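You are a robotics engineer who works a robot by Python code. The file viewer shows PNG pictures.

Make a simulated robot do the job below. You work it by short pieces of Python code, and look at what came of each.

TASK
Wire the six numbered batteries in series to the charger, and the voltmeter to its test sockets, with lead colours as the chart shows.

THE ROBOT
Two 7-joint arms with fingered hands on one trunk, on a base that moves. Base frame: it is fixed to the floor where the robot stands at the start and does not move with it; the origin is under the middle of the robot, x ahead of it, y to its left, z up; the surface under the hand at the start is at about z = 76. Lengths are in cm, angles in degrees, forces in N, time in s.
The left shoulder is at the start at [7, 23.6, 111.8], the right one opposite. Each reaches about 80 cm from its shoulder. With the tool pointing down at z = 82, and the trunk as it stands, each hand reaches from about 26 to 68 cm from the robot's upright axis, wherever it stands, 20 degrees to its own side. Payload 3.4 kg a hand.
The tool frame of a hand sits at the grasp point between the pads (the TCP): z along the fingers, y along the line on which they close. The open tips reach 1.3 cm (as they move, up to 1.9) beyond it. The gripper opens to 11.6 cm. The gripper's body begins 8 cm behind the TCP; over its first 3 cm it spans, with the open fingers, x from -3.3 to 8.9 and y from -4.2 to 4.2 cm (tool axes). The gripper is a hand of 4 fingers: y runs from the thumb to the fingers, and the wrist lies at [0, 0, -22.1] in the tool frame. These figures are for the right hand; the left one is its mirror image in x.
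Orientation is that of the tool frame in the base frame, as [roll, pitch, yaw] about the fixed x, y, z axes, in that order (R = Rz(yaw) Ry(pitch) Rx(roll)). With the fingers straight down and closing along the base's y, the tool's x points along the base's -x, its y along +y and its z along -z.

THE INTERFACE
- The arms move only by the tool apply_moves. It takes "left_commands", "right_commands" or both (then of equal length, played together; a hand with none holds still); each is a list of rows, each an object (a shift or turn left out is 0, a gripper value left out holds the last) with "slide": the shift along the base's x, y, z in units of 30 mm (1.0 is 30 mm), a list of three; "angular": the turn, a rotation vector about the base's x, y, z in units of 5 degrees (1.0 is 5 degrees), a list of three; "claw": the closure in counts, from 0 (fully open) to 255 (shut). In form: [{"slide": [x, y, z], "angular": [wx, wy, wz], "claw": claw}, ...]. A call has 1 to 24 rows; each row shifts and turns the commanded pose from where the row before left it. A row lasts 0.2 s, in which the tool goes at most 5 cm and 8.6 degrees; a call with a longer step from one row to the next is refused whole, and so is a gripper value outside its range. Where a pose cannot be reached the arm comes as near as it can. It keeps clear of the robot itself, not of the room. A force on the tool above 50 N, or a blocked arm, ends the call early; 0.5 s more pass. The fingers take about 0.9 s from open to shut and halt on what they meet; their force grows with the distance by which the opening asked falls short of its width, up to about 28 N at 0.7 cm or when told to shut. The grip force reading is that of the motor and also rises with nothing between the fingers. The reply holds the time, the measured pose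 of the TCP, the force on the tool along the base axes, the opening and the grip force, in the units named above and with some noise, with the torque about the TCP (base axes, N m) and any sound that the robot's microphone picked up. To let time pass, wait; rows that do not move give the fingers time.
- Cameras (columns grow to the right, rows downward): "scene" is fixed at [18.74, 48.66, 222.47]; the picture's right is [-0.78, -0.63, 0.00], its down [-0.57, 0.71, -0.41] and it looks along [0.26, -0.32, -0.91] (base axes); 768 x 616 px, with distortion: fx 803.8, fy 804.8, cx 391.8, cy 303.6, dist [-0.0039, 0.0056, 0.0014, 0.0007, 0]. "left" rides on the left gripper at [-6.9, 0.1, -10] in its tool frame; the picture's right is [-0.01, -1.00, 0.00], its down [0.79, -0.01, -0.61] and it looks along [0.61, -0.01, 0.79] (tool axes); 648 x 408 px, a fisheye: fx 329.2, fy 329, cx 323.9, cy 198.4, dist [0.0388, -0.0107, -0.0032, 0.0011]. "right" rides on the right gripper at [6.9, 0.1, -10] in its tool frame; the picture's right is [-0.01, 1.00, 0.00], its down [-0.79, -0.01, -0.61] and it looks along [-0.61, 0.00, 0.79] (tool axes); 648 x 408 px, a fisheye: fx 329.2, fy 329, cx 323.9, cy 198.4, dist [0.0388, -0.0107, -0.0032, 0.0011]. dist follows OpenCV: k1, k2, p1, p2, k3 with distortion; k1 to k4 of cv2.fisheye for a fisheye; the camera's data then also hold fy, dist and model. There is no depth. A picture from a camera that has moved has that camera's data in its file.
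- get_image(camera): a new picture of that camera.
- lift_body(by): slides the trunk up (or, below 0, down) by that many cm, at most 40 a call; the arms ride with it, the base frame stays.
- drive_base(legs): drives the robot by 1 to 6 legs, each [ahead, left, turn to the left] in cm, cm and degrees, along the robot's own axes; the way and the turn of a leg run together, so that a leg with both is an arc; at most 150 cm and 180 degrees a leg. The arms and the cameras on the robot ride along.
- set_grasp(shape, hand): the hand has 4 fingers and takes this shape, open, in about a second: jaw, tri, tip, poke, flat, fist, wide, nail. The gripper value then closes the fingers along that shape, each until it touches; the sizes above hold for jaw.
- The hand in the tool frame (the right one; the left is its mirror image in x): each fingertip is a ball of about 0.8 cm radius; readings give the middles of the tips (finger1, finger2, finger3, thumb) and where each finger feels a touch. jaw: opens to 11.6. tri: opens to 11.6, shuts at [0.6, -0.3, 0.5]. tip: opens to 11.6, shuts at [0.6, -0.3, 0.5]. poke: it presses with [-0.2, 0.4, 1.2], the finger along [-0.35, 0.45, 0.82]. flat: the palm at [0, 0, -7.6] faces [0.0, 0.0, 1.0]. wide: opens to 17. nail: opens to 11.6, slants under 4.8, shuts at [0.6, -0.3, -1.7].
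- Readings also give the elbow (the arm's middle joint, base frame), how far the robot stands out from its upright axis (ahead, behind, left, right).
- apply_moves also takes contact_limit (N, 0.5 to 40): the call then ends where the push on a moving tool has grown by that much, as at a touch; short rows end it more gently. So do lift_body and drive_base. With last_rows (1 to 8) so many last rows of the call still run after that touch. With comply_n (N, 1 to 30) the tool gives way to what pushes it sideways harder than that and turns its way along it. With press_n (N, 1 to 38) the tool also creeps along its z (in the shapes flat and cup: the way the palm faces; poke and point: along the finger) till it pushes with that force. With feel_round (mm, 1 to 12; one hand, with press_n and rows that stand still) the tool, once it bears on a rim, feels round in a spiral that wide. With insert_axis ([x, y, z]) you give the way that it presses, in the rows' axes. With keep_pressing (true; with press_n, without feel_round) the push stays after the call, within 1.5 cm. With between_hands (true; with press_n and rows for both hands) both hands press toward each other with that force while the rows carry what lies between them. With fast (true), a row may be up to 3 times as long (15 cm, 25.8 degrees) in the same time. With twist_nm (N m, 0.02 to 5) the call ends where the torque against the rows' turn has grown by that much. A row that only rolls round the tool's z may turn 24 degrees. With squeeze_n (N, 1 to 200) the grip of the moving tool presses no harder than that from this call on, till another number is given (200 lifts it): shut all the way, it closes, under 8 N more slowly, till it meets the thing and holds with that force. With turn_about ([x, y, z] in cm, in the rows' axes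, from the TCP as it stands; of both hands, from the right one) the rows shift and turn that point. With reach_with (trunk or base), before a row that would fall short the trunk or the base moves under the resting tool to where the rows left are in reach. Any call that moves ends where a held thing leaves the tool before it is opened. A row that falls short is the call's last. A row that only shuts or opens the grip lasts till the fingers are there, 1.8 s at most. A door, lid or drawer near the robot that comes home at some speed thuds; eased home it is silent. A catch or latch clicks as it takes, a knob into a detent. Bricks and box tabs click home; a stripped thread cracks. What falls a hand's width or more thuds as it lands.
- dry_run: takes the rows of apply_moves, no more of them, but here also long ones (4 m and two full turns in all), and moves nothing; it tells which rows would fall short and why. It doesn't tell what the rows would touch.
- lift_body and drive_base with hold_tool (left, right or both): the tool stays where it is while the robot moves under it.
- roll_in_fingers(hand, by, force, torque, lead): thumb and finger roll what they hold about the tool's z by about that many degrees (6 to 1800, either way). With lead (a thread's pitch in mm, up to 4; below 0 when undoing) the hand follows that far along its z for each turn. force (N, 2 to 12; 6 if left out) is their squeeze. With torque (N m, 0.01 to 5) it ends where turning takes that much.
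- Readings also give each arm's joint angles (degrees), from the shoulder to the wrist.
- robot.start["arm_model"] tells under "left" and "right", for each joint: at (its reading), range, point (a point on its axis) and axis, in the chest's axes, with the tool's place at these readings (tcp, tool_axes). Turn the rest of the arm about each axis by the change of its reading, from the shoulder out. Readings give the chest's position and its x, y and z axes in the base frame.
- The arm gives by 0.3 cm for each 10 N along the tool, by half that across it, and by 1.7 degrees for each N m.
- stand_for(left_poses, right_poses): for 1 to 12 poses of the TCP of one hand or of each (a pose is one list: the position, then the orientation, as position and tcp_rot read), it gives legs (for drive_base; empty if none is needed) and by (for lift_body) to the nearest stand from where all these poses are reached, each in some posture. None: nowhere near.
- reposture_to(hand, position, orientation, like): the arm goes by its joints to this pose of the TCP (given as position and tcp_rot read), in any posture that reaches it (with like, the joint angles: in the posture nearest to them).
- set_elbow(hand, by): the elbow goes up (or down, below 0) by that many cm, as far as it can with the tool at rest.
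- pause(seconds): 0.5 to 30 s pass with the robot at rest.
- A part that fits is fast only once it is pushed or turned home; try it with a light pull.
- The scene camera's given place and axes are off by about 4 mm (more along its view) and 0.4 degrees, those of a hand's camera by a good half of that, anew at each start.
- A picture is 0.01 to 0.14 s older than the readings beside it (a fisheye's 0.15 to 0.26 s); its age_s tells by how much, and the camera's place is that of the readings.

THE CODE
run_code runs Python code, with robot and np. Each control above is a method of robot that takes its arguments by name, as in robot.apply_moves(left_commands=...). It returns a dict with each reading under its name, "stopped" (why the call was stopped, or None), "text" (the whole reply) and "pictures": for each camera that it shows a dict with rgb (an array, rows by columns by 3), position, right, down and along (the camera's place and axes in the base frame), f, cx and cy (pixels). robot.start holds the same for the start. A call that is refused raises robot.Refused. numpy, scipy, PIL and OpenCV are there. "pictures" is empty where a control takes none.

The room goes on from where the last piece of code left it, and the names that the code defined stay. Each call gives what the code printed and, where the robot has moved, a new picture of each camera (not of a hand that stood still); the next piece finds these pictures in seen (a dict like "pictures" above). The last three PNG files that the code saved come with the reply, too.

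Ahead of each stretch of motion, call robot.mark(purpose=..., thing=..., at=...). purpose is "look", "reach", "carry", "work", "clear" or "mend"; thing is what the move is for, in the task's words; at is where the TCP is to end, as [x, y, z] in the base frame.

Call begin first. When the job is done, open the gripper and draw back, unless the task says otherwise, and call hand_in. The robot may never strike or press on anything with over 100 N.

Request:
begin()

```text
The code runs in /workdir/runs/start0.
time: 0.0
left_position: [42.06, 28.82, 103.79]
left_tcp_rot: [-179.9, -0.1, 179.9]
left_ft_force: [0.5, -0.7, 0.1]
left_wrist_torque: [-0.05, 0.02, 0.02]
left_width: 11.6
left_gripper_force: 0.1
left_shape: jaw
left_fingertips: [[-1.86, 6.55, 0.53], [1.92, 6.61, 0.48], [1.86, -6.69, 0.5], [-1.89, -6.63, 0.46]]
left_joint angles: [88.3, 63.9, -61.8, 110.0, 99.0, -115.2, 137.9]
left_elbow: [21.09, 47.19, 112.67]
right_position: [48.25, -8.04, 113.04]
right_tcp_rot: [-179.9, -0.2, 179.9]
right_ft_force: [0.3, 0.2, -0.1]
right_wrist_torque: [-0.03, -0.01, 0.0]
right_width: 11.6
right_gripper_force: 0.0
right_shape: jaw
right_fingertips: [[1.97, 6.58, 0.48], [-1.88, 6.66, 0.53], [-1.85, -6.61, 0.5], [1.9, -6.59, 0.48]]
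right_joint angles: [110.2, 19.7, -75.4, 73.8, 103.6, -115.2, -30.4]
right_elbow: [31.75, -30.12, 121.8]
trunk travel left (down, up): [-62.5, 31.5]
robot x, y, heading: [0.07, -0.14, -0.1]
stands out: [53.2, 26.3, 54.4, 37.4]
chest position: [0.42, 0.0, 111.8]
chest axes: [[1.0, 0.0, -0.0028], [0.0, 1.0, -0.0009], [0.0028, 0.0009, 1.0]]
at 0 s; pictures: scene, right, left
```

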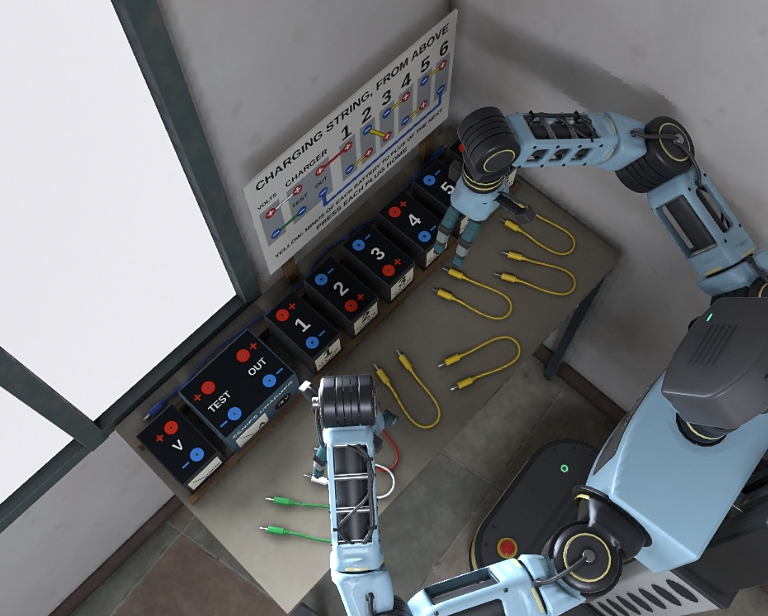

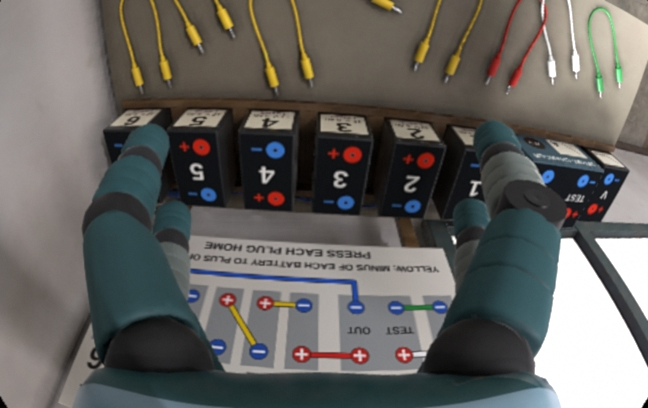

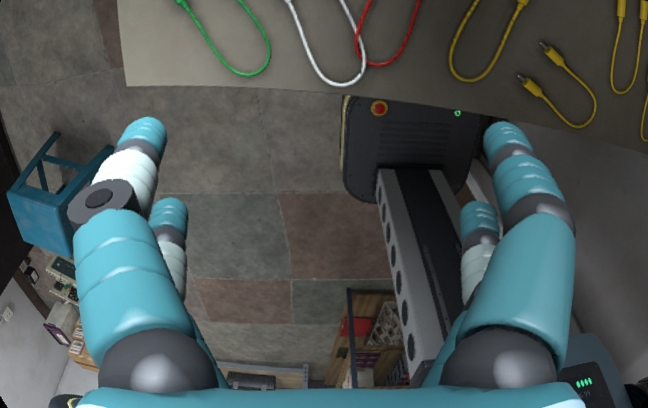

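```python
from PIL import Image
import cv2, json
print(robot.start.keys())
P=robot.start['pictures']
for k,v in P.items():
    print(k,{a:(b if a!='rgb' else b.shape) for a,b in v.items()})
print(robot.start['arm_model'])
def crop(rgb,x0,y0,x1,y1,s,name):
    im=Image.fromarray(rgb).crop((x0,y0,x1,y1)).resize((int((x1-x0)*s),int((y1-y0)*s)),Image.LANCZOS); im.save(name)
crop(P['scene']['rgb'],230,0,480,290,4,'a.png')
crop(P['scene']['rgb'],100,120,640,600,2.4,'b.png')
Image.fromarray(P['right']['rgb'][::-1,::-1]).resize((1620,1020),Image.LANCZOS).save('c.png')
```

```text
dict_keys(['stopped', 'text', 'time', 'left_position', 'left_tcp_rot', 'left_ft_force', 'left_wrist_torque', 'left_width', 'left_gripper_force', 'left_shape', 'left_fingertips', 'left_joint angles', 'left_elbow', 'right_position', 'right_tcp_rot', 'right_ft_force', 'right_wrist_torque', 'right_width', 'right_gripper_force', 'right_shape', 'right_fingertips', 'right_joint angles', 'right_elbow', 'trunk travel left (down, up)', 'robot x, y, heading', 'stands out', 'chest position', 'chest axes', 'pictures', 'arm_model'])
scene {'position': array([ 18.74,  48.66, 222.47]), 'right': array([-0.7802, -0.6255,  0.    ]), 'down': array([-0.5697,  0.7106, -0.4128]), 'along': array([ 0.2582, -0.3221, -0.9108]), 'f': 803.8, 'cx': 391.8, 'cy': 303.6, 'fy': 804.8, 'dist': array([-0.0039,  0.0056,  0.0014,  0.0007,  0.    ]), 'model': 'radial', 'age_s': 0.064, 'rgb': (616, 768, 3)}
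right {'position': array([ 41.35,  -8.01, 122.9 ]), 'right': array([ 9.6e-03,  1.0e+00, -1.0e-04]), 'down': array([ 0.7953, -0.0076,  0.6061]), 'along': array([ 0.6061, -0.0059, -0.7953]), 'f': 329.2, 'cx': 323.9, 'cy': 198.4, 'fy': 329.0, 'dist': array([ 0.0388, -0.0107, -0.0032,  0.0011]), 'model': 'fisheye', 'age_s': 0.249, 'rgb': (408, 648, 3)}
left {'position': array([ 48.91,  29.16, 113.85]), 'right': array([ 0.0104, -1.    ,  0.0011]), 'down': array([-0.7942, -0.0075,  0.6076]), 'along': array([-0.6076, -0.0072, -0.7942]), 'f': 329.2, 'cx': 323.9, 'cy': 198.4, 'fy': 329.0, 'dist': array([ 0.0388, -0.0107, -0.0032,  0.0011]), 'model': 'fisheye', 'age_s': 0.221, 'rgb': (408, 648, 3)}
{'left': {'at': [88.32, 63.9, -61.8, 109.96, 98.98, -115.19, 137.92], 'range': [[-66.0, 170.0], [-23.0, 147.0], [-147.0, 147.0], [2.0, 144.0], [-164.0, 164.0], [-115.0, 115.0], [-172.0, 172.0]], 'point': [[6.68, 16.82, 0.04], [6.68, 23.51, 0.05], [10.29, 30.88, -0.04], [21.01, 46.96, 1.05], [28.86, 42.48, 5.61], [41.35, 28.63, 14.44], [41.37, 28.63, 8.94]], 'axis': [[0.0, -1.0, -0.0009], [0.0265, -0.0009, 0.9996], [-0.4397, -0.8981, 0.0109], [0.401, -0.2071, -0.8924], [-0.6053, 0.6713, -0.4278], [-0.7418, -0.6706, -0.0027], [-0.0036, 0.0, 1.0]], 'slides': [False, False, False, False, False, False, False], 'tcp': [41.44, 28.63, -7.7], 'tool_axes': [[-1.0, -0.0007, -0.0036], [-0.0007, 1.0, 0.0], [0.0036, 0.0, -1.0]]}, 'right': {'at': [110.2, 19.7, -75.36, 73.76, 103.6, -115.22, -30.41], 'range': [[-66.0, 170.0], [-23.0, 147.0], [-147.0, 147.0], [2.0, 144.0], [-164.0, 164.0], [-115.0, 115.0], [-172.0, 172.0]], 'point': [[6.68, -17.02, 0.01], [6.68, -23.71, 0.01], [13.92, -26.47, 2.69], [31.45, -30.32, 9.97], [38.13, -24.41, 14.75], [47.54, -8.31, 23.6], [47.57, -8.31, 18.1]], 'axis': [[0.0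, -1.0, -0.0009], [0.348, 0.0008, -0.9375], [0.8826, -0.3374, 0.3273], [-0.4166, -0.2388, 0.8772], [0.456, 0.7799, 0.4288], [0.8624, -0.5062, 0.0036], [0.0047, 0.0008, -1.0]], 'slides': [False, False, False, False, False, False, False], 'tcp': [47.64, -8.3, 1.46], 'tool_axes': [[-1.0, 0.0001, -0.0047], [0.0001, 1.0, 0.0008], [0.0047, 0.0008, -1.0]]}}
at 0 s; pictures: a.png, b.png, c.png
```

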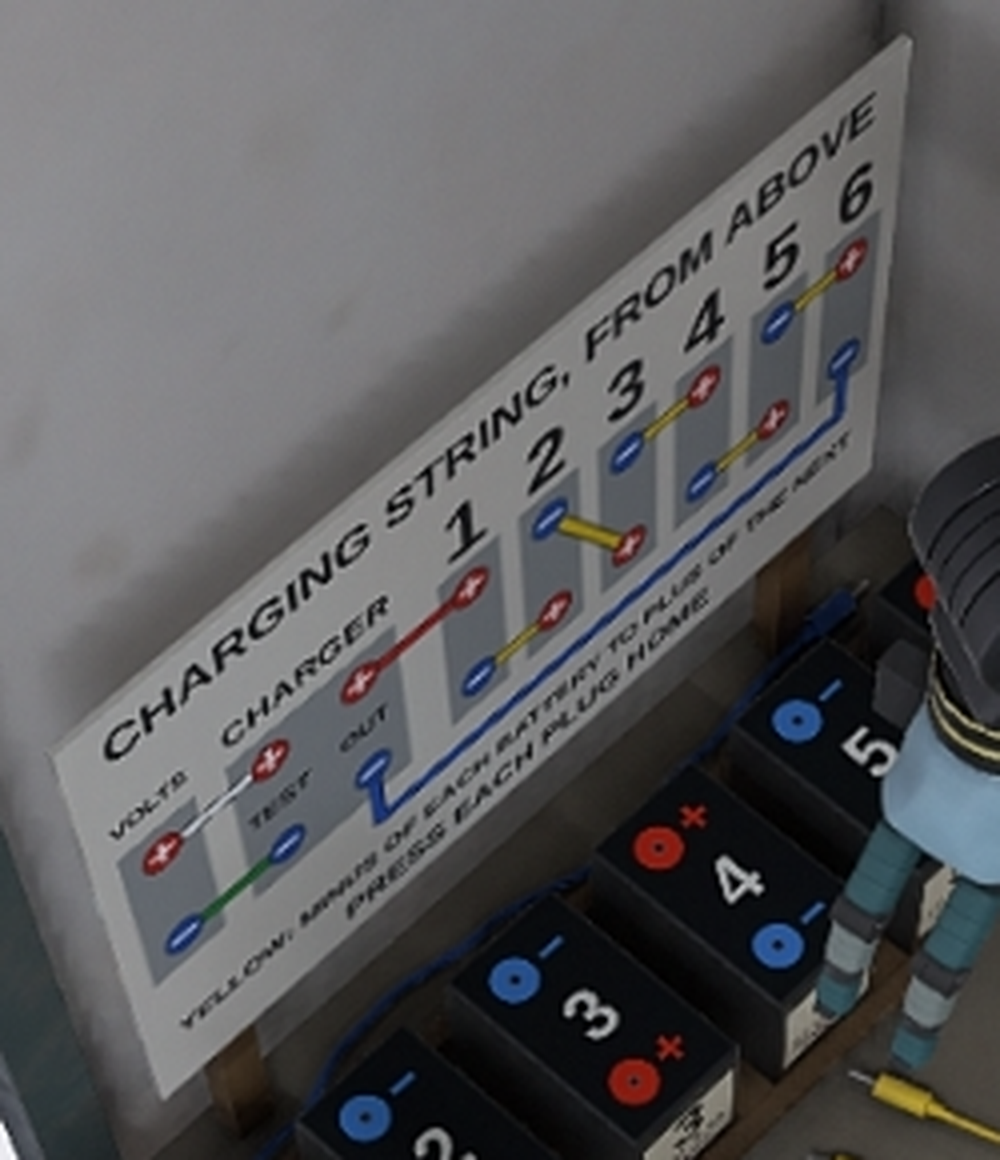

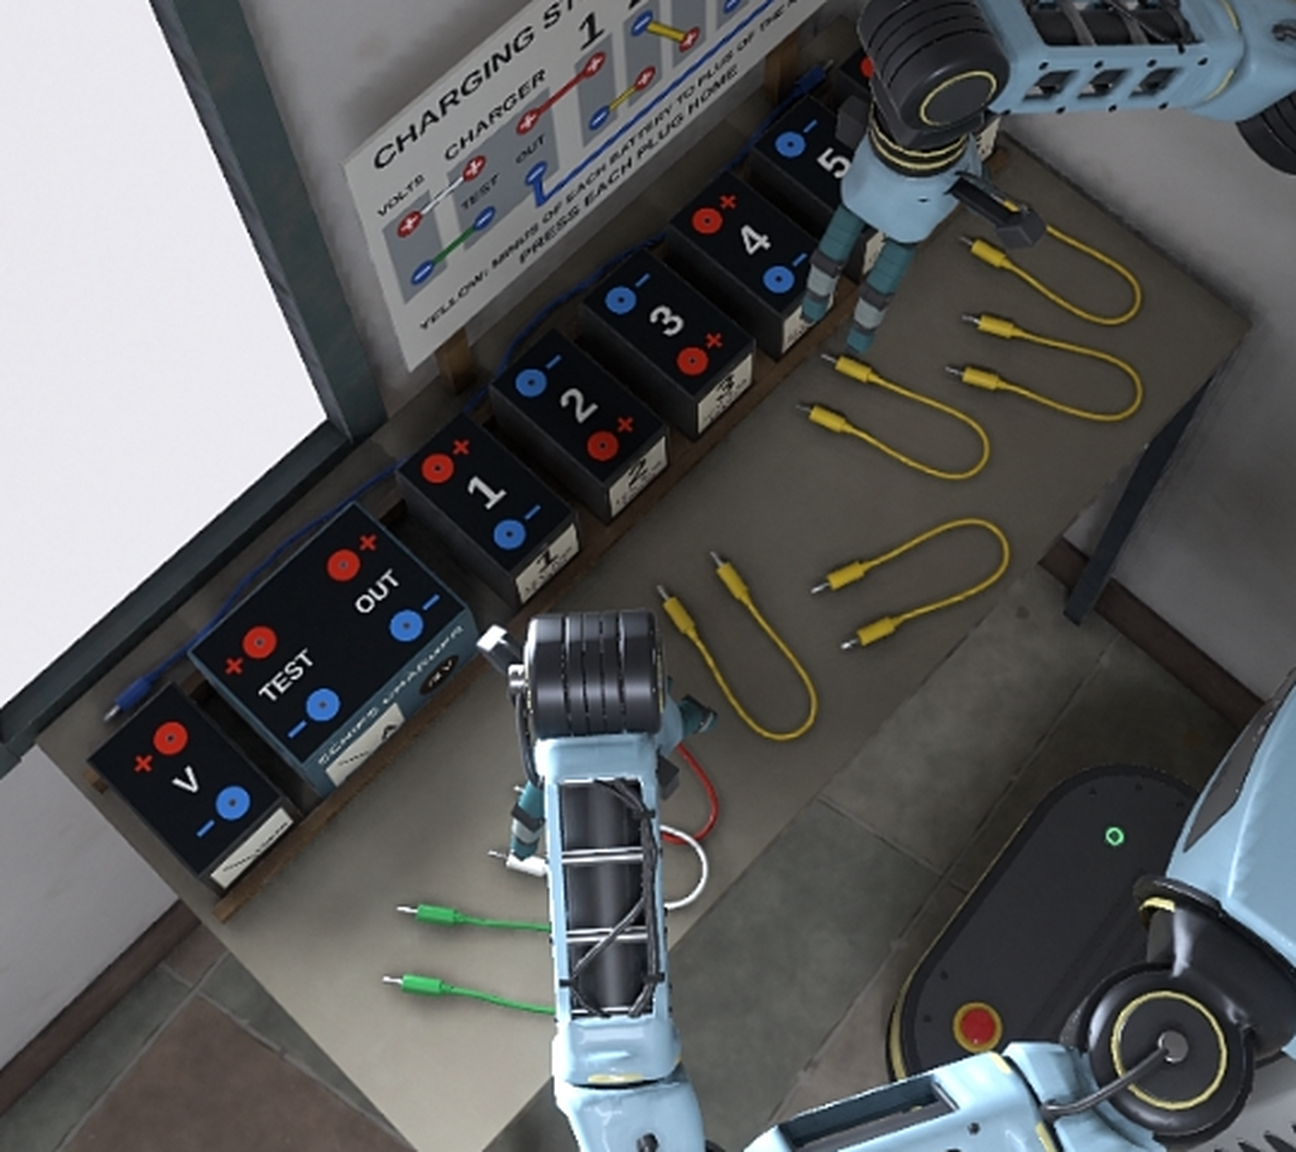

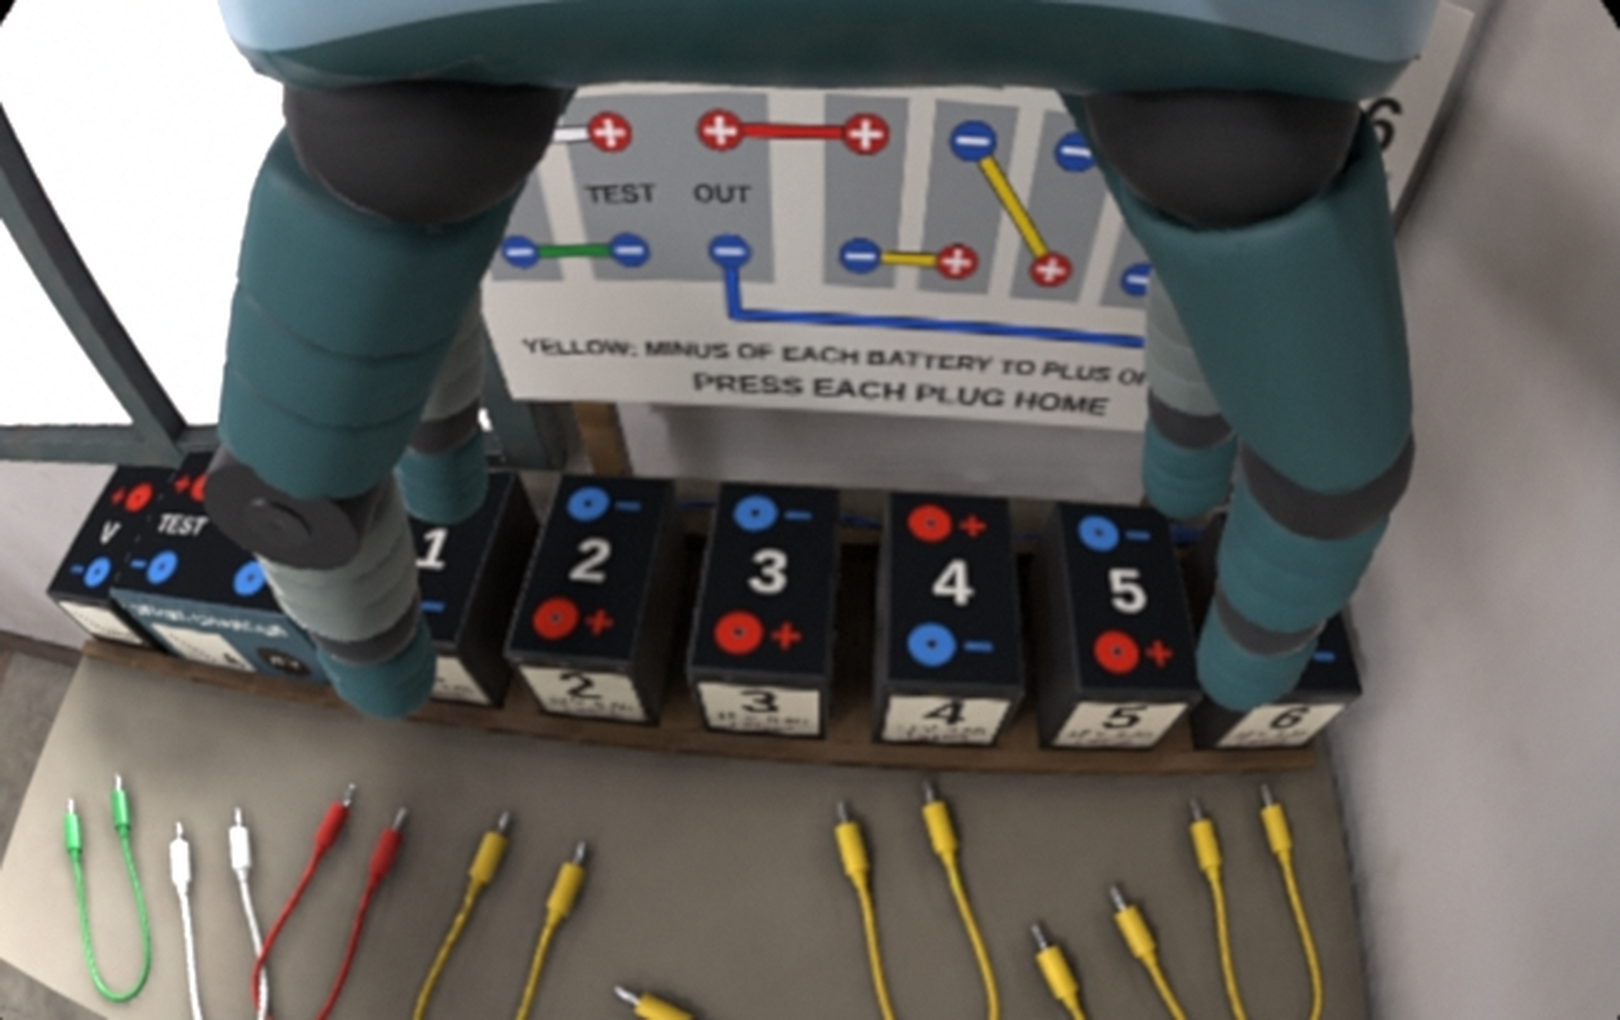

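```python
from scipy.spatial.transform import Rotation as Rot
from scipy.optimize import least_squares
np.set_printoptions(precision=2,suppress=True,linewidth=160)
def Kof(c): return np.array([[c['f'],0,c['cx']],[0,c.get('fy',c['f']),c['cy']],[0,0,1.]])
def Rof(c):
    M=np.array([c['right'],c['down'],c['along']],float); U,_,Vt=np.linalg.svd(M); return U@Vt
def ray(c,uv):
    uv=np.array(uv,float).reshape(-1,1,2)
    if c['model']=='fisheye': n=cv2.fisheye.undistortPoints(uv,Kof(c),np.array(c['dist'],float))
    else: n=cv2.undistortPoints(uv,Kof(c),np.array(c['dist'],float))
    n=n.reshape(-1,2); d=np.c_[n,np.ones(len(n))]@Rof(c); d/=np.linalg.norm(d,axis=1)[:,None]
    return d if len(d)>1 else d[0]
def proj(c,X):
    X=np.array(X,float); one=X.ndim==1; X=X.reshape(-1,3)
    p=(X-np.array(c['position']))@Rof(c).T
    if c['model']=='fisheye':
        r=np.hypot(p[:,0],p[:,1])+1e-12; th=np.arctan2(r,p[:,2]); k=c['dist']
        td=th*(1+k[0]*th**2+k[1]*th**4+k[2]*th**6+k[3]*th**8)
        uv=np.c_[c['f']*td*p[:,0]/r+c['cx'],c['fy']*td*p[:,1]/r+c['cy']]
    else:
        uv=cv2.projectPoints(p.reshape(-1,1,3),np.zeros(3),np.zeros(3),Kof(c),np.array(c['dist'],float))[0].reshape(-1,2)
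    return uv[0] if one else uv
def onz(c,uv,z):
    d=ray(c,uv); p=np.array(c['position'])
    if d.ndim==1: return p+d*(z-p[2])/d[2]
    return p+d*((z-p[2])/d[:,2])[:,None]
def tri(obs):
    A=np.zeros((3,3));b=np.zeros(3);L=[]
    for c,uv in obs:
        d=ray(c,uv);M=np.eye(3)-np.outer(d,d);A+=M;b+=M@c['position'];L.append((M,c['position']))
    X=np.linalg.solve(A,b); return X,[float(np.linalg.norm(M@(X-p))) for M,p in L]
def snap(cam,n=6):
    ims=[];cs=[]
    for i in range(n):
        r=robot.get_image(camera=cam); c=r['pictures'][cam]; ims.append(c['rgb'].astype(float)); cs.append(c)
    c=dict(cs[-1]); c['rgb']=np.clip(np.mean(ims,0),0,255).astype(np.uint8)
    for k in ['position','right','down','along']: c[k]=np.mean([x[k] for x in cs],0)
    c['spread']=np.std([x['position'] for x in cs],0)
    return c
r=robot.get_image(camera='scene'); print(r.keys()); print(r['text'])
S0=snap('scene',10);R0=snap('right',10);L0=snap('left',10)
print(R0['position'],R0['spread'],L0['position'],L0['spread'])
def ortho(c,z,x0,x1,y0,y1,s=12,gain=1.0,grid=True):
    # picture up = +x, left = +y
    xs=x1-np.arange(int((x1-x0)*s))/s; ys=y1-np.arange(int((y1-y0)*s))/s
    Y,X=np.meshgrid(ys,xs); uv=proj(c,np.c_[X.ravel(),Y.ravel(),np.full(X.size,z)]).astype(np.float32)
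    im=cv2.remap(c['rgb'],uv[:,0].reshape(X.shape),uv[:,1].reshape(X.shape),cv2.INTER_CUBIC)
    im=np.clip(255*(im/255.)**(1/gain),0,255).astype(np.uint8).copy()
    if grid:
        st=10 if (x1-x0)>30 else (2 if (x1-x0)<16 else 5)
        for x in range(int(np.ceil(x0/st)*st),int(x1)+1,st):
            v=int(round((x1-x)*s)); cv2.line(im,(0,v),(12,v),(0,255,255),1); cv2.putText(im,str(x),(14,v+4),0,0.45,(0,255,255),1)
            for y in range(int(np.ceil(y0/st)*st),int(y1)+1,st):
                u=int(round((y1-y)*s)); cv2.drawMarker(im,(u,v),(0,255,255),0,5,1)
        for y in range(int(np.ceil(y0/st)*st),int(y1)+1,st):
            u=int(round((y1-y)*s)); cv2.line(im,(u,0),(u,12),(0,255,255),1); cv2.putText(im,str(y),(u-10,26),0,0.45,(0,255,255),1)
    return im
Image.fromarray(ortho(S0,76,20,90,-60,65,12,1.4)).save('a.png')
Image.fromarray(ortho(R0,76,20,90,-60,65,12,1.4)).save('b.png')
Image.fromarray(ortho(L0,76,20,90,-60,65,12,1.4)).save('c.png')
```

```text
dict_keys(['stopped', 'text', 'taken', 'pictures'])
taken
[ 41.35  -8.01 122.9 ] [0. 0. 0.] [ 48.91  29.16 113.85] [0. 0. 0.]
at 0 s; pictures: a.png, b.png, c.png
```

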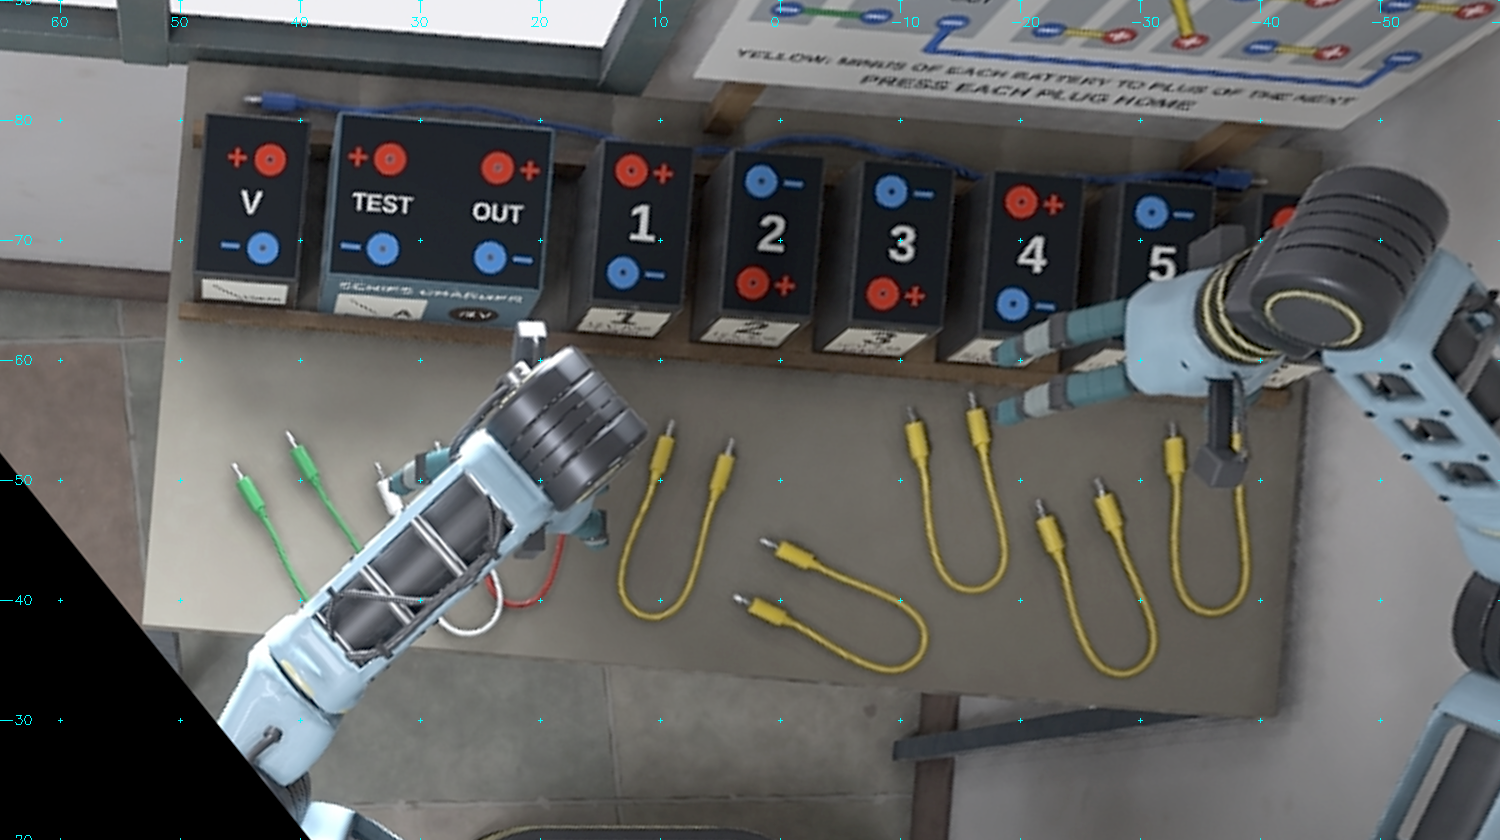

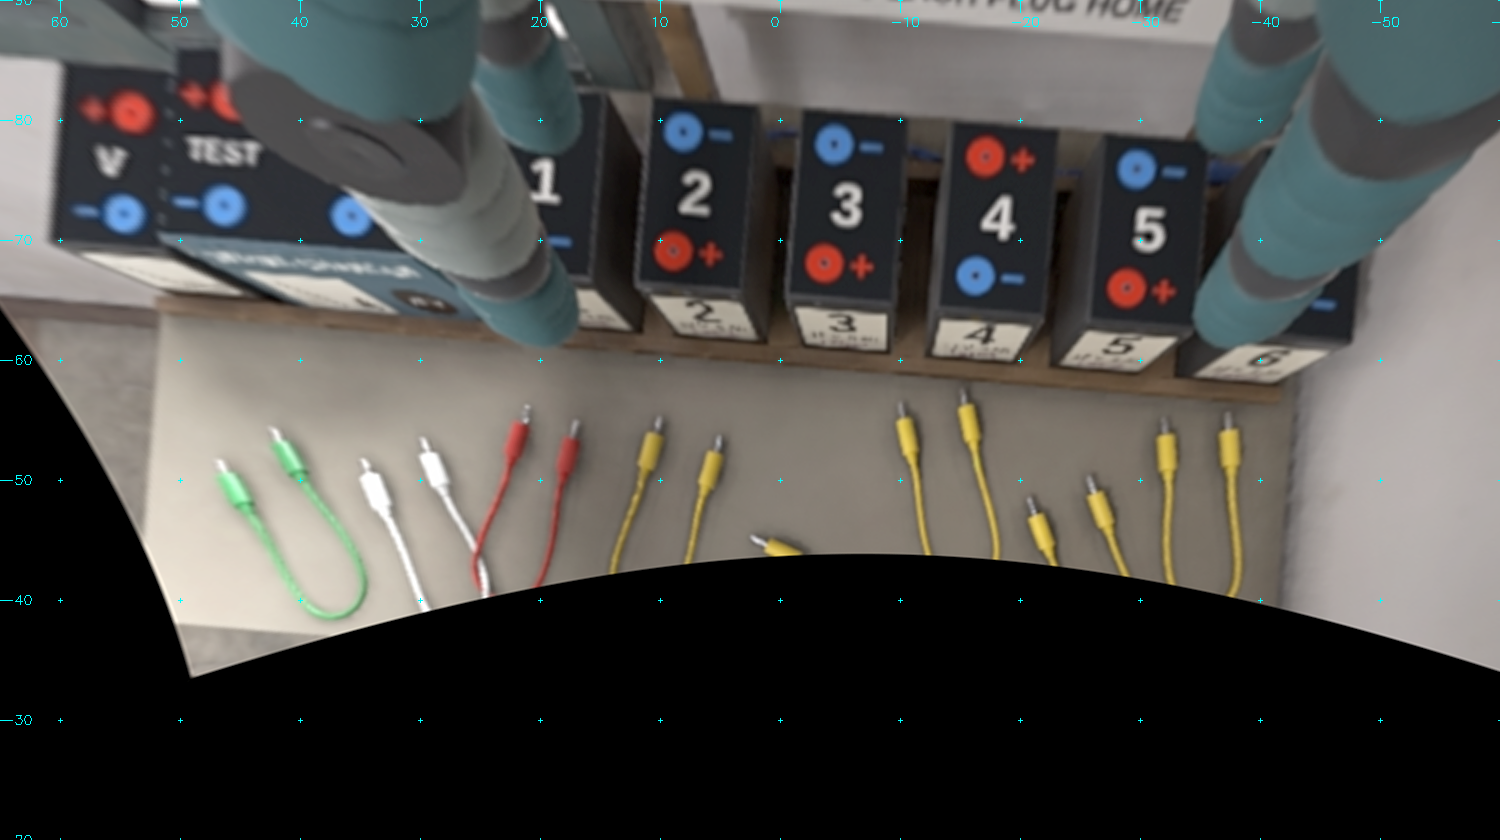

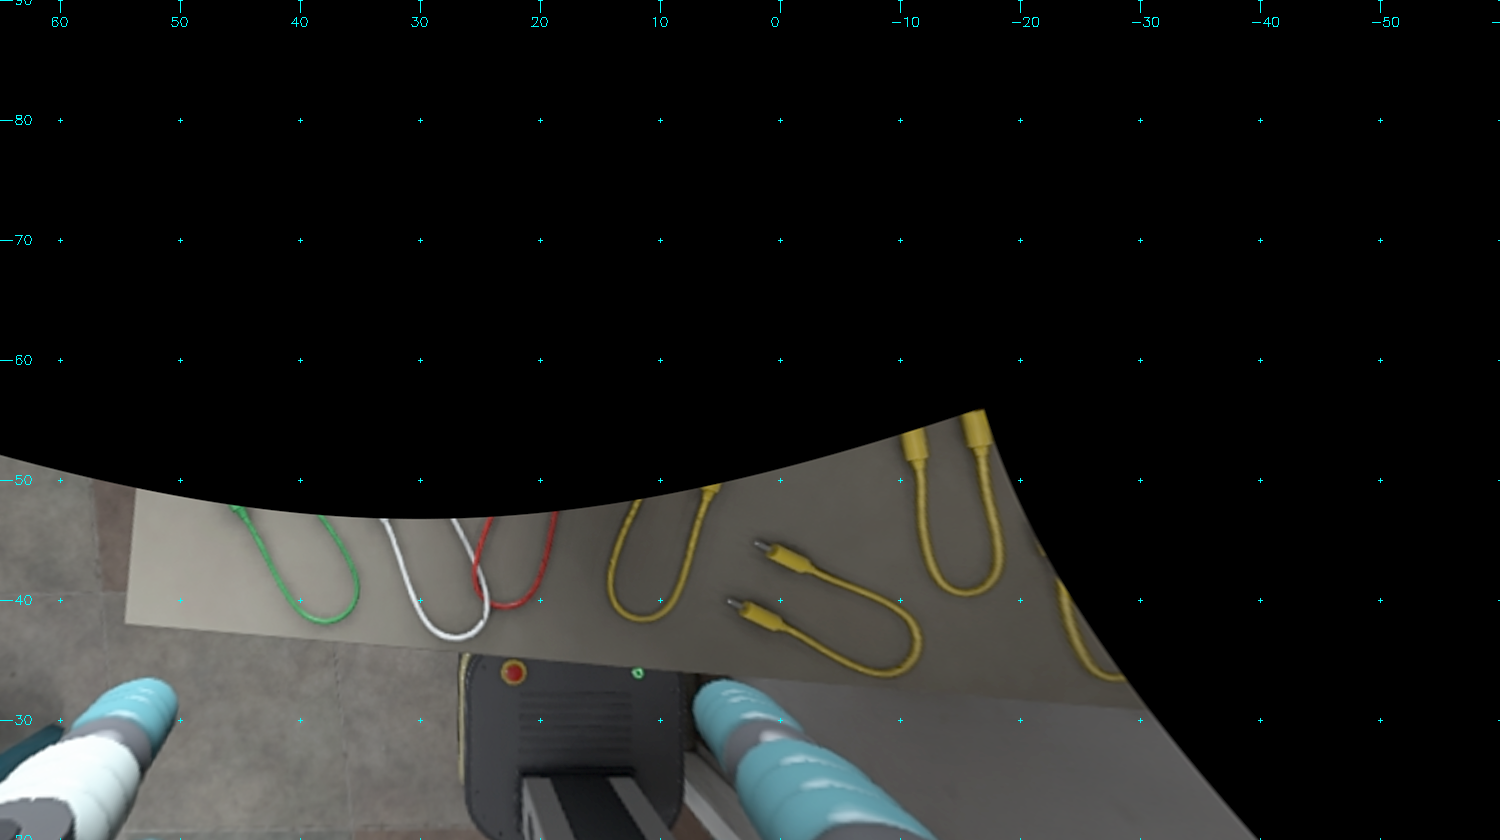

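```python
def blobs(c,kind,minA=20,maxA=400):
    im=c['rgb'].astype(float);r,g,b=im[...,0],im[...,1],im[...,2]
    m=((r>1.8*g)&(r>1.8*b)&(r>70)) if kind=='r' else ((b>1.6*r)&(b>1.15*g)&(b>85))
    m=m.astype(np.uint8)
    cs,_=cv2.findContours(m,cv2.RETR_EXTERNAL,cv2.CHAIN_APPROX_NONE); out=[]
    for k in cs:
        A=cv2.contourArea(k)
        if minA<A<maxA and len(k)>=6:
            (x,y),(a,b_),an=cv2.fitEllipse(k)
            if A/(np.pi*a*b_/4)>0.88 and A/cv2.contourArea(cv2.convexHull(k))>0.88: out.append((round(x,1),round(y,1),round(a,1),round(b_,1)))
    return out
for c in (S0,R0):
    for k in 'rb': print(k,blobs(c,k))
crop(L0['rgb'],270,0,440,100,7,'a.png')
crop(R0['rgb'],100,0,380,110,5,'b.png')
crop(S0['rgb'],130,330,300,480,7,'c.png')
```

```text
r [(507.1, 547.0, 12.9, 14.3), (170.6, 427.3, 12.4, 13.8), (207.6, 387.2, 12.2, 13.8), (242.6, 355.1, 12.0, 13.2), (281.9, 314.6, 11.3, 12.5), (350.6, 305.3, 10.9, 11.5), (388.0, 270.0, 10.6, 11.9), (394.3, 211.5, 9.5, 11.6), (461.0, 147.8, 4.1, 6.9)]
b [(196.5, 454.1, 12.6, 14.0), (234.1, 413.3, 12.3, 13.7), (154.5, 407.7, 3.9, 14.7), (268.9, 380.2, 12.1, 13.3), (311.8, 342.2, 11.0, 12.3), (320.6, 279.0, 10.4, 11.6), (358.2, 244.6, 9.9, 11.7), (424.1, 236.0, 10.1, 11.8), (428.8, 179.7, 9.2, 11.1)]
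r [(403.6, 354.7, 14.0, 16.1), (264.8, 302.8, 12.1, 15.3), (227.2, 299.5, 11.6, 15.1), (275.5, 198.1, 13.9, 17.0), (425.3, 160.2, 14.4, 17.3), (352.0, 154.3, 16.3, 18.6), (200.8, 146.7, 15.3, 18.0)]
b [(258.5, 351.0, 15.2, 17.4), (439.5, 306.8, 11.1, 14.5), (395.7, 307.3, 12.0, 15.0), (303.6, 305.1, 12.6, 15.1), (412.3, 205.9, 11.7, 15.5), (345.2, 202.1, 12.8, 16.3), (208.0, 194.1, 12.0, 15.4), (547.9, 175.9, 11.0, 14.0), (274.9, 149.8, 16.1, 18.4)]
at 0 s; pictures: a.png, b.png, c.png
```

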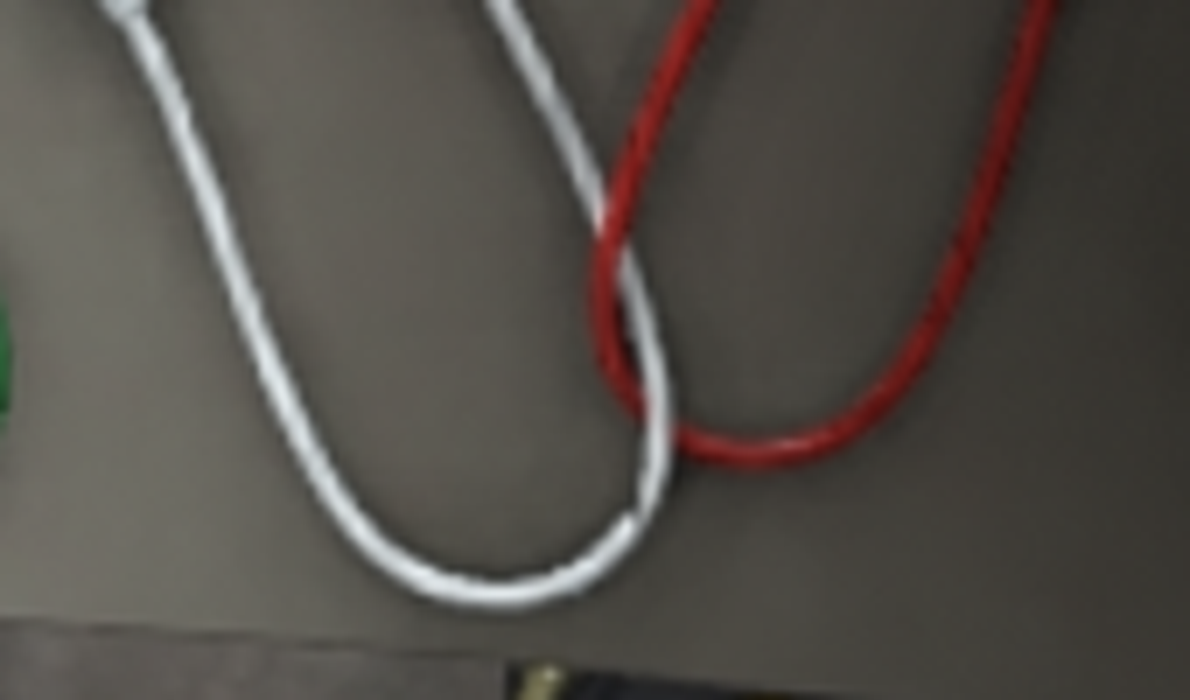

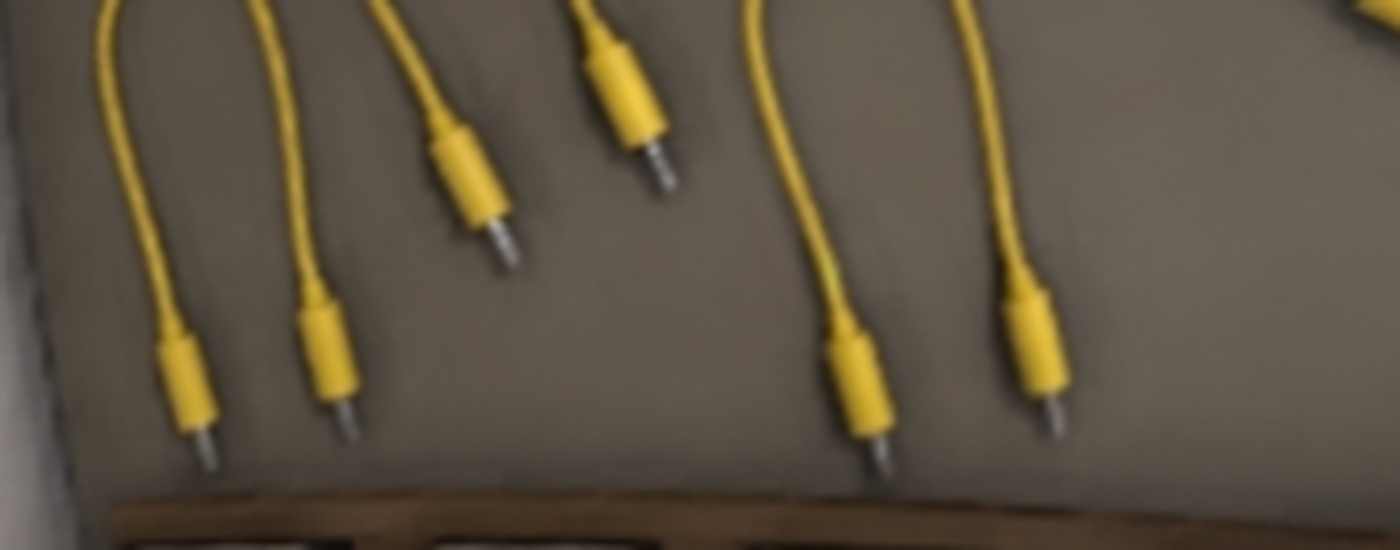

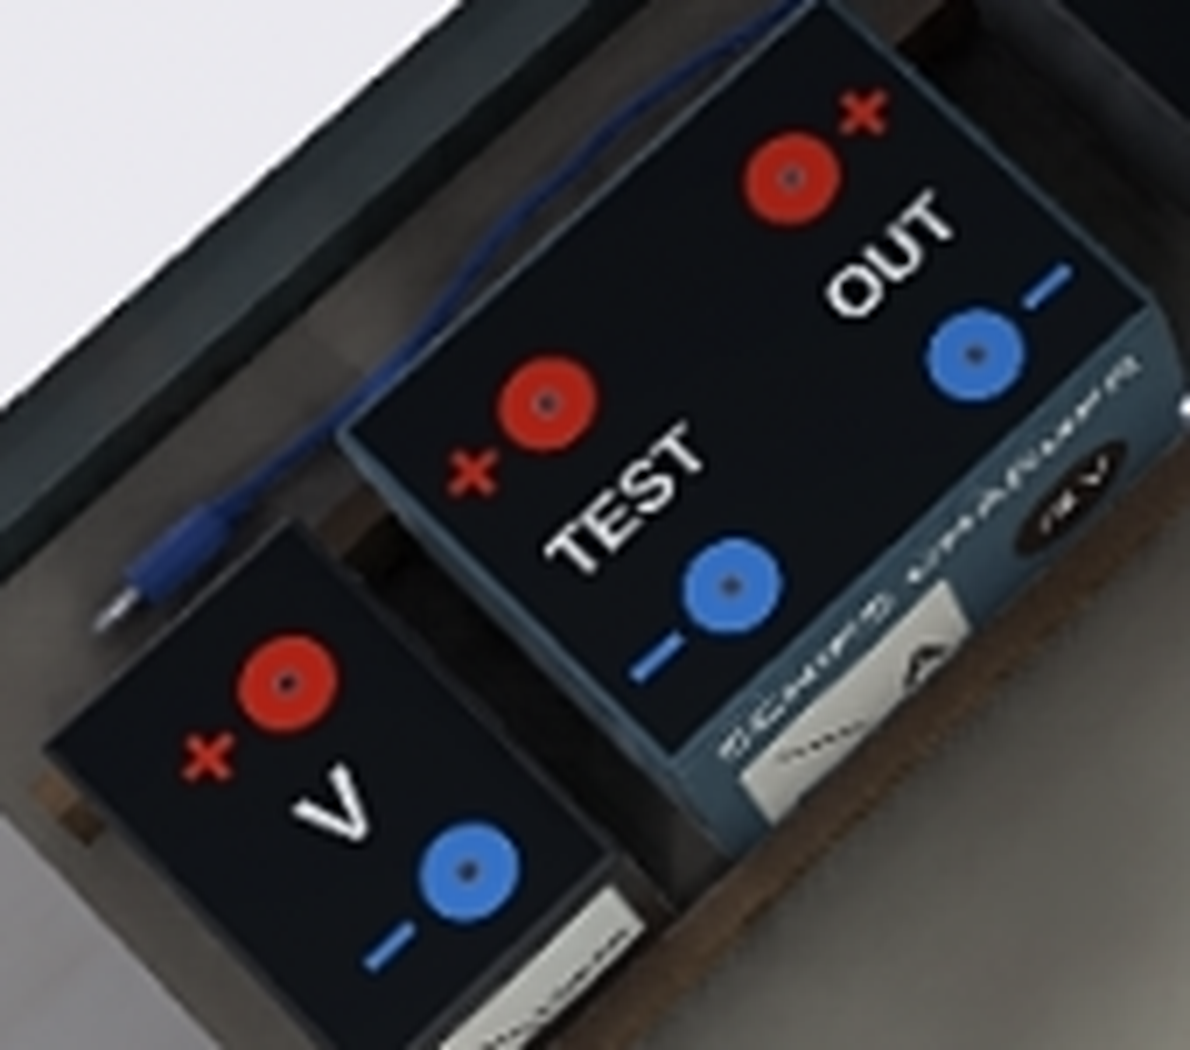

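```python
sS={'V+':(170.6,427.3),'T+':(207.6,387.2),'O+':(242.6,355.1),'1+':(281.9,314.6),'2+':(350.6,305.3),'3+':(388.0,270.0),'4+':(394.3,211.5),
'V-':(196.5,454.1),'T-':(234.1,413.3),'O-':(268.9,380.2),'1-':(311.8,342.2),'2-':(320.6,279.0),'3-':(358.2,244.6),'4-':(424.1,236.0),'5-':(428.8,179.7)}
sR={'4+':(275.5,198.1),'2+':(425.3,160.2),'3+':(352.0,154.3),'5+':(200.8,146.7),'2-':(412.3,205.9),'3-':(345.2,202.1),'5-':(208,194.1),'4-':(274.9,149.8),'O-':(547.9,175.9),'T-':(583,181),'V-':(608.7,179)}
for k in sR:
    if k in sS:
        X,e=tri([(S0,sS[k]),(R0,sR[k])]); print(k,X,np.round(e,2))
for z in (85,85.5):
    print(z,{k:onz(R0,v,z).round(2).tolist() for k,v in sR.items()})
for k,v in sS.items(): print(k,onz(S0,v,85.5))
# chart corners, wall
print('posts',tri([(S0,(230+110/4*0+ 238/4,1120/4)),(R0,(648-610/2.5,408-468/2.5))]))
print('chart bottom-left',tri([(S0,(230+163/4,1098/4)),(R0,(648-514/2.5,408-398/2.5))]))
print('chart O+',tri([(S0,(230+360/4,683/4)),(R0,(403.6-44.5,354.7))]))
print('chart top right',tri([(S0,(230+905/4,36/4)),(R0,(648-1473/2.5,408-14/2.5))]))
Image.fromarray(ortho(S0,76.7,30,62,-45,15,24,1.4)).save('a.png')
Image.fromarray(ortho(R0,76.7,40,62,-45,15,24,1.4)).save('b.png')
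Image.fromarray(ortho(R0,76.7,35,62,0,55,24,1.2)).save('c.png')
```

```text
4+ [ 69.32 -15.21  86.19] [0.12 0.12]
2+ [63.29  5.39 85.78] [0.02 0.02]
3+ [62.36 -4.6  86.02] [0.01 0.01]
2- [71.22  4.76 85.72] [0.01 0.01]
3- [70.28 -5.28 85.91] [0.05 0.05]
5- [ 68.59 -25.24  86.07] [0.2 0.2]
4- [ 61.31 -14.42  86.57] [0.05 0.05]
O- [65.01 25.94 86.59] [0.02 0.02]
T- [65.76 34.22 86.53] [0.11 0.11]
V- [66.56 43.43 84.46] [0.13 0.13]
85 {'4+': [70.11, -15.34, 85.0], '2+': [63.78, 5.67, 85.0], '3+': [62.93, -4.51, 85.0], '5+': [61.28, -24.85, 85.0], '2-': [71.78, 5.01, 85.0], '3-': [70.94, -5.18, 85.0], '5-': [69.26, -25.52, 85.0], '4-': [62.12, -14.66, 85.0], 'O-': [66.06, 27.42, 85.0], 'T-': [66.91, 36.02, 85.0], 'V-': [66.35, 42.74, 85.0]}
85.5 {'4+': [69.73, -15.24, 85.5], '2+': [63.48, 5.49, 85.5], '3+': [62.65, -4.55, 85.5], '5+': [61.02, -24.63, 85.5], '2-': [71.38, 4.84, 85.5], '3-': [70.55, -5.22, 85.5], '5-': [68.89, -25.29, 85.5], '4-': [61.85, -14.58, 85.5], 'O-': [65.74, 26.96, 85.5], 'T-': [66.58, 35.44, 85.5], 'V-': [66.02, 42.07, 85.5]}
V+ [72.94 42.94 85.5 ]
T+ [73.02 33.59 85.5 ]
O+ [72.32 25.2  85.5 ]
1+ [72.12 14.76 85.5 ]
2+ [63.36  5.31 85.5 ]
3+ [62.53 -4.81 85.5 ]
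4+ [ 69.66 -15.64  85.5 ]
V- [66.07 43.5  85.5 ]
T- [66.01 34.14 85.5 ]
O- [65.35 25.76 85.5 ]
1- [64.15 15.43 85.5 ]
2- [71.32  4.68 85.5 ]
3- [70.48 -5.48 85.5 ]
4- [ 61.69 -14.96  85.5 ]
5- [ 68.87 -25.77  85.5 ]
posts (array([78.99,  6.24, 79.3 ]), [0.6953796702119313, 0.6953796702119283])
chart bottom-left (array([78.31, 10.55, 87.89]), [0.020273449678458032, 0.020273449678439383])
chart O+ (array([ 77.13,  -4.36, 105.83]), [0.07911510762426087, 0.07911510762425265])
chart top right (array([ 74.94, -38.98, 117.12]), [0.16334331594057724, 0.1633433159405735])
at 0 s; pictures: a.png, b.png, c.png
```

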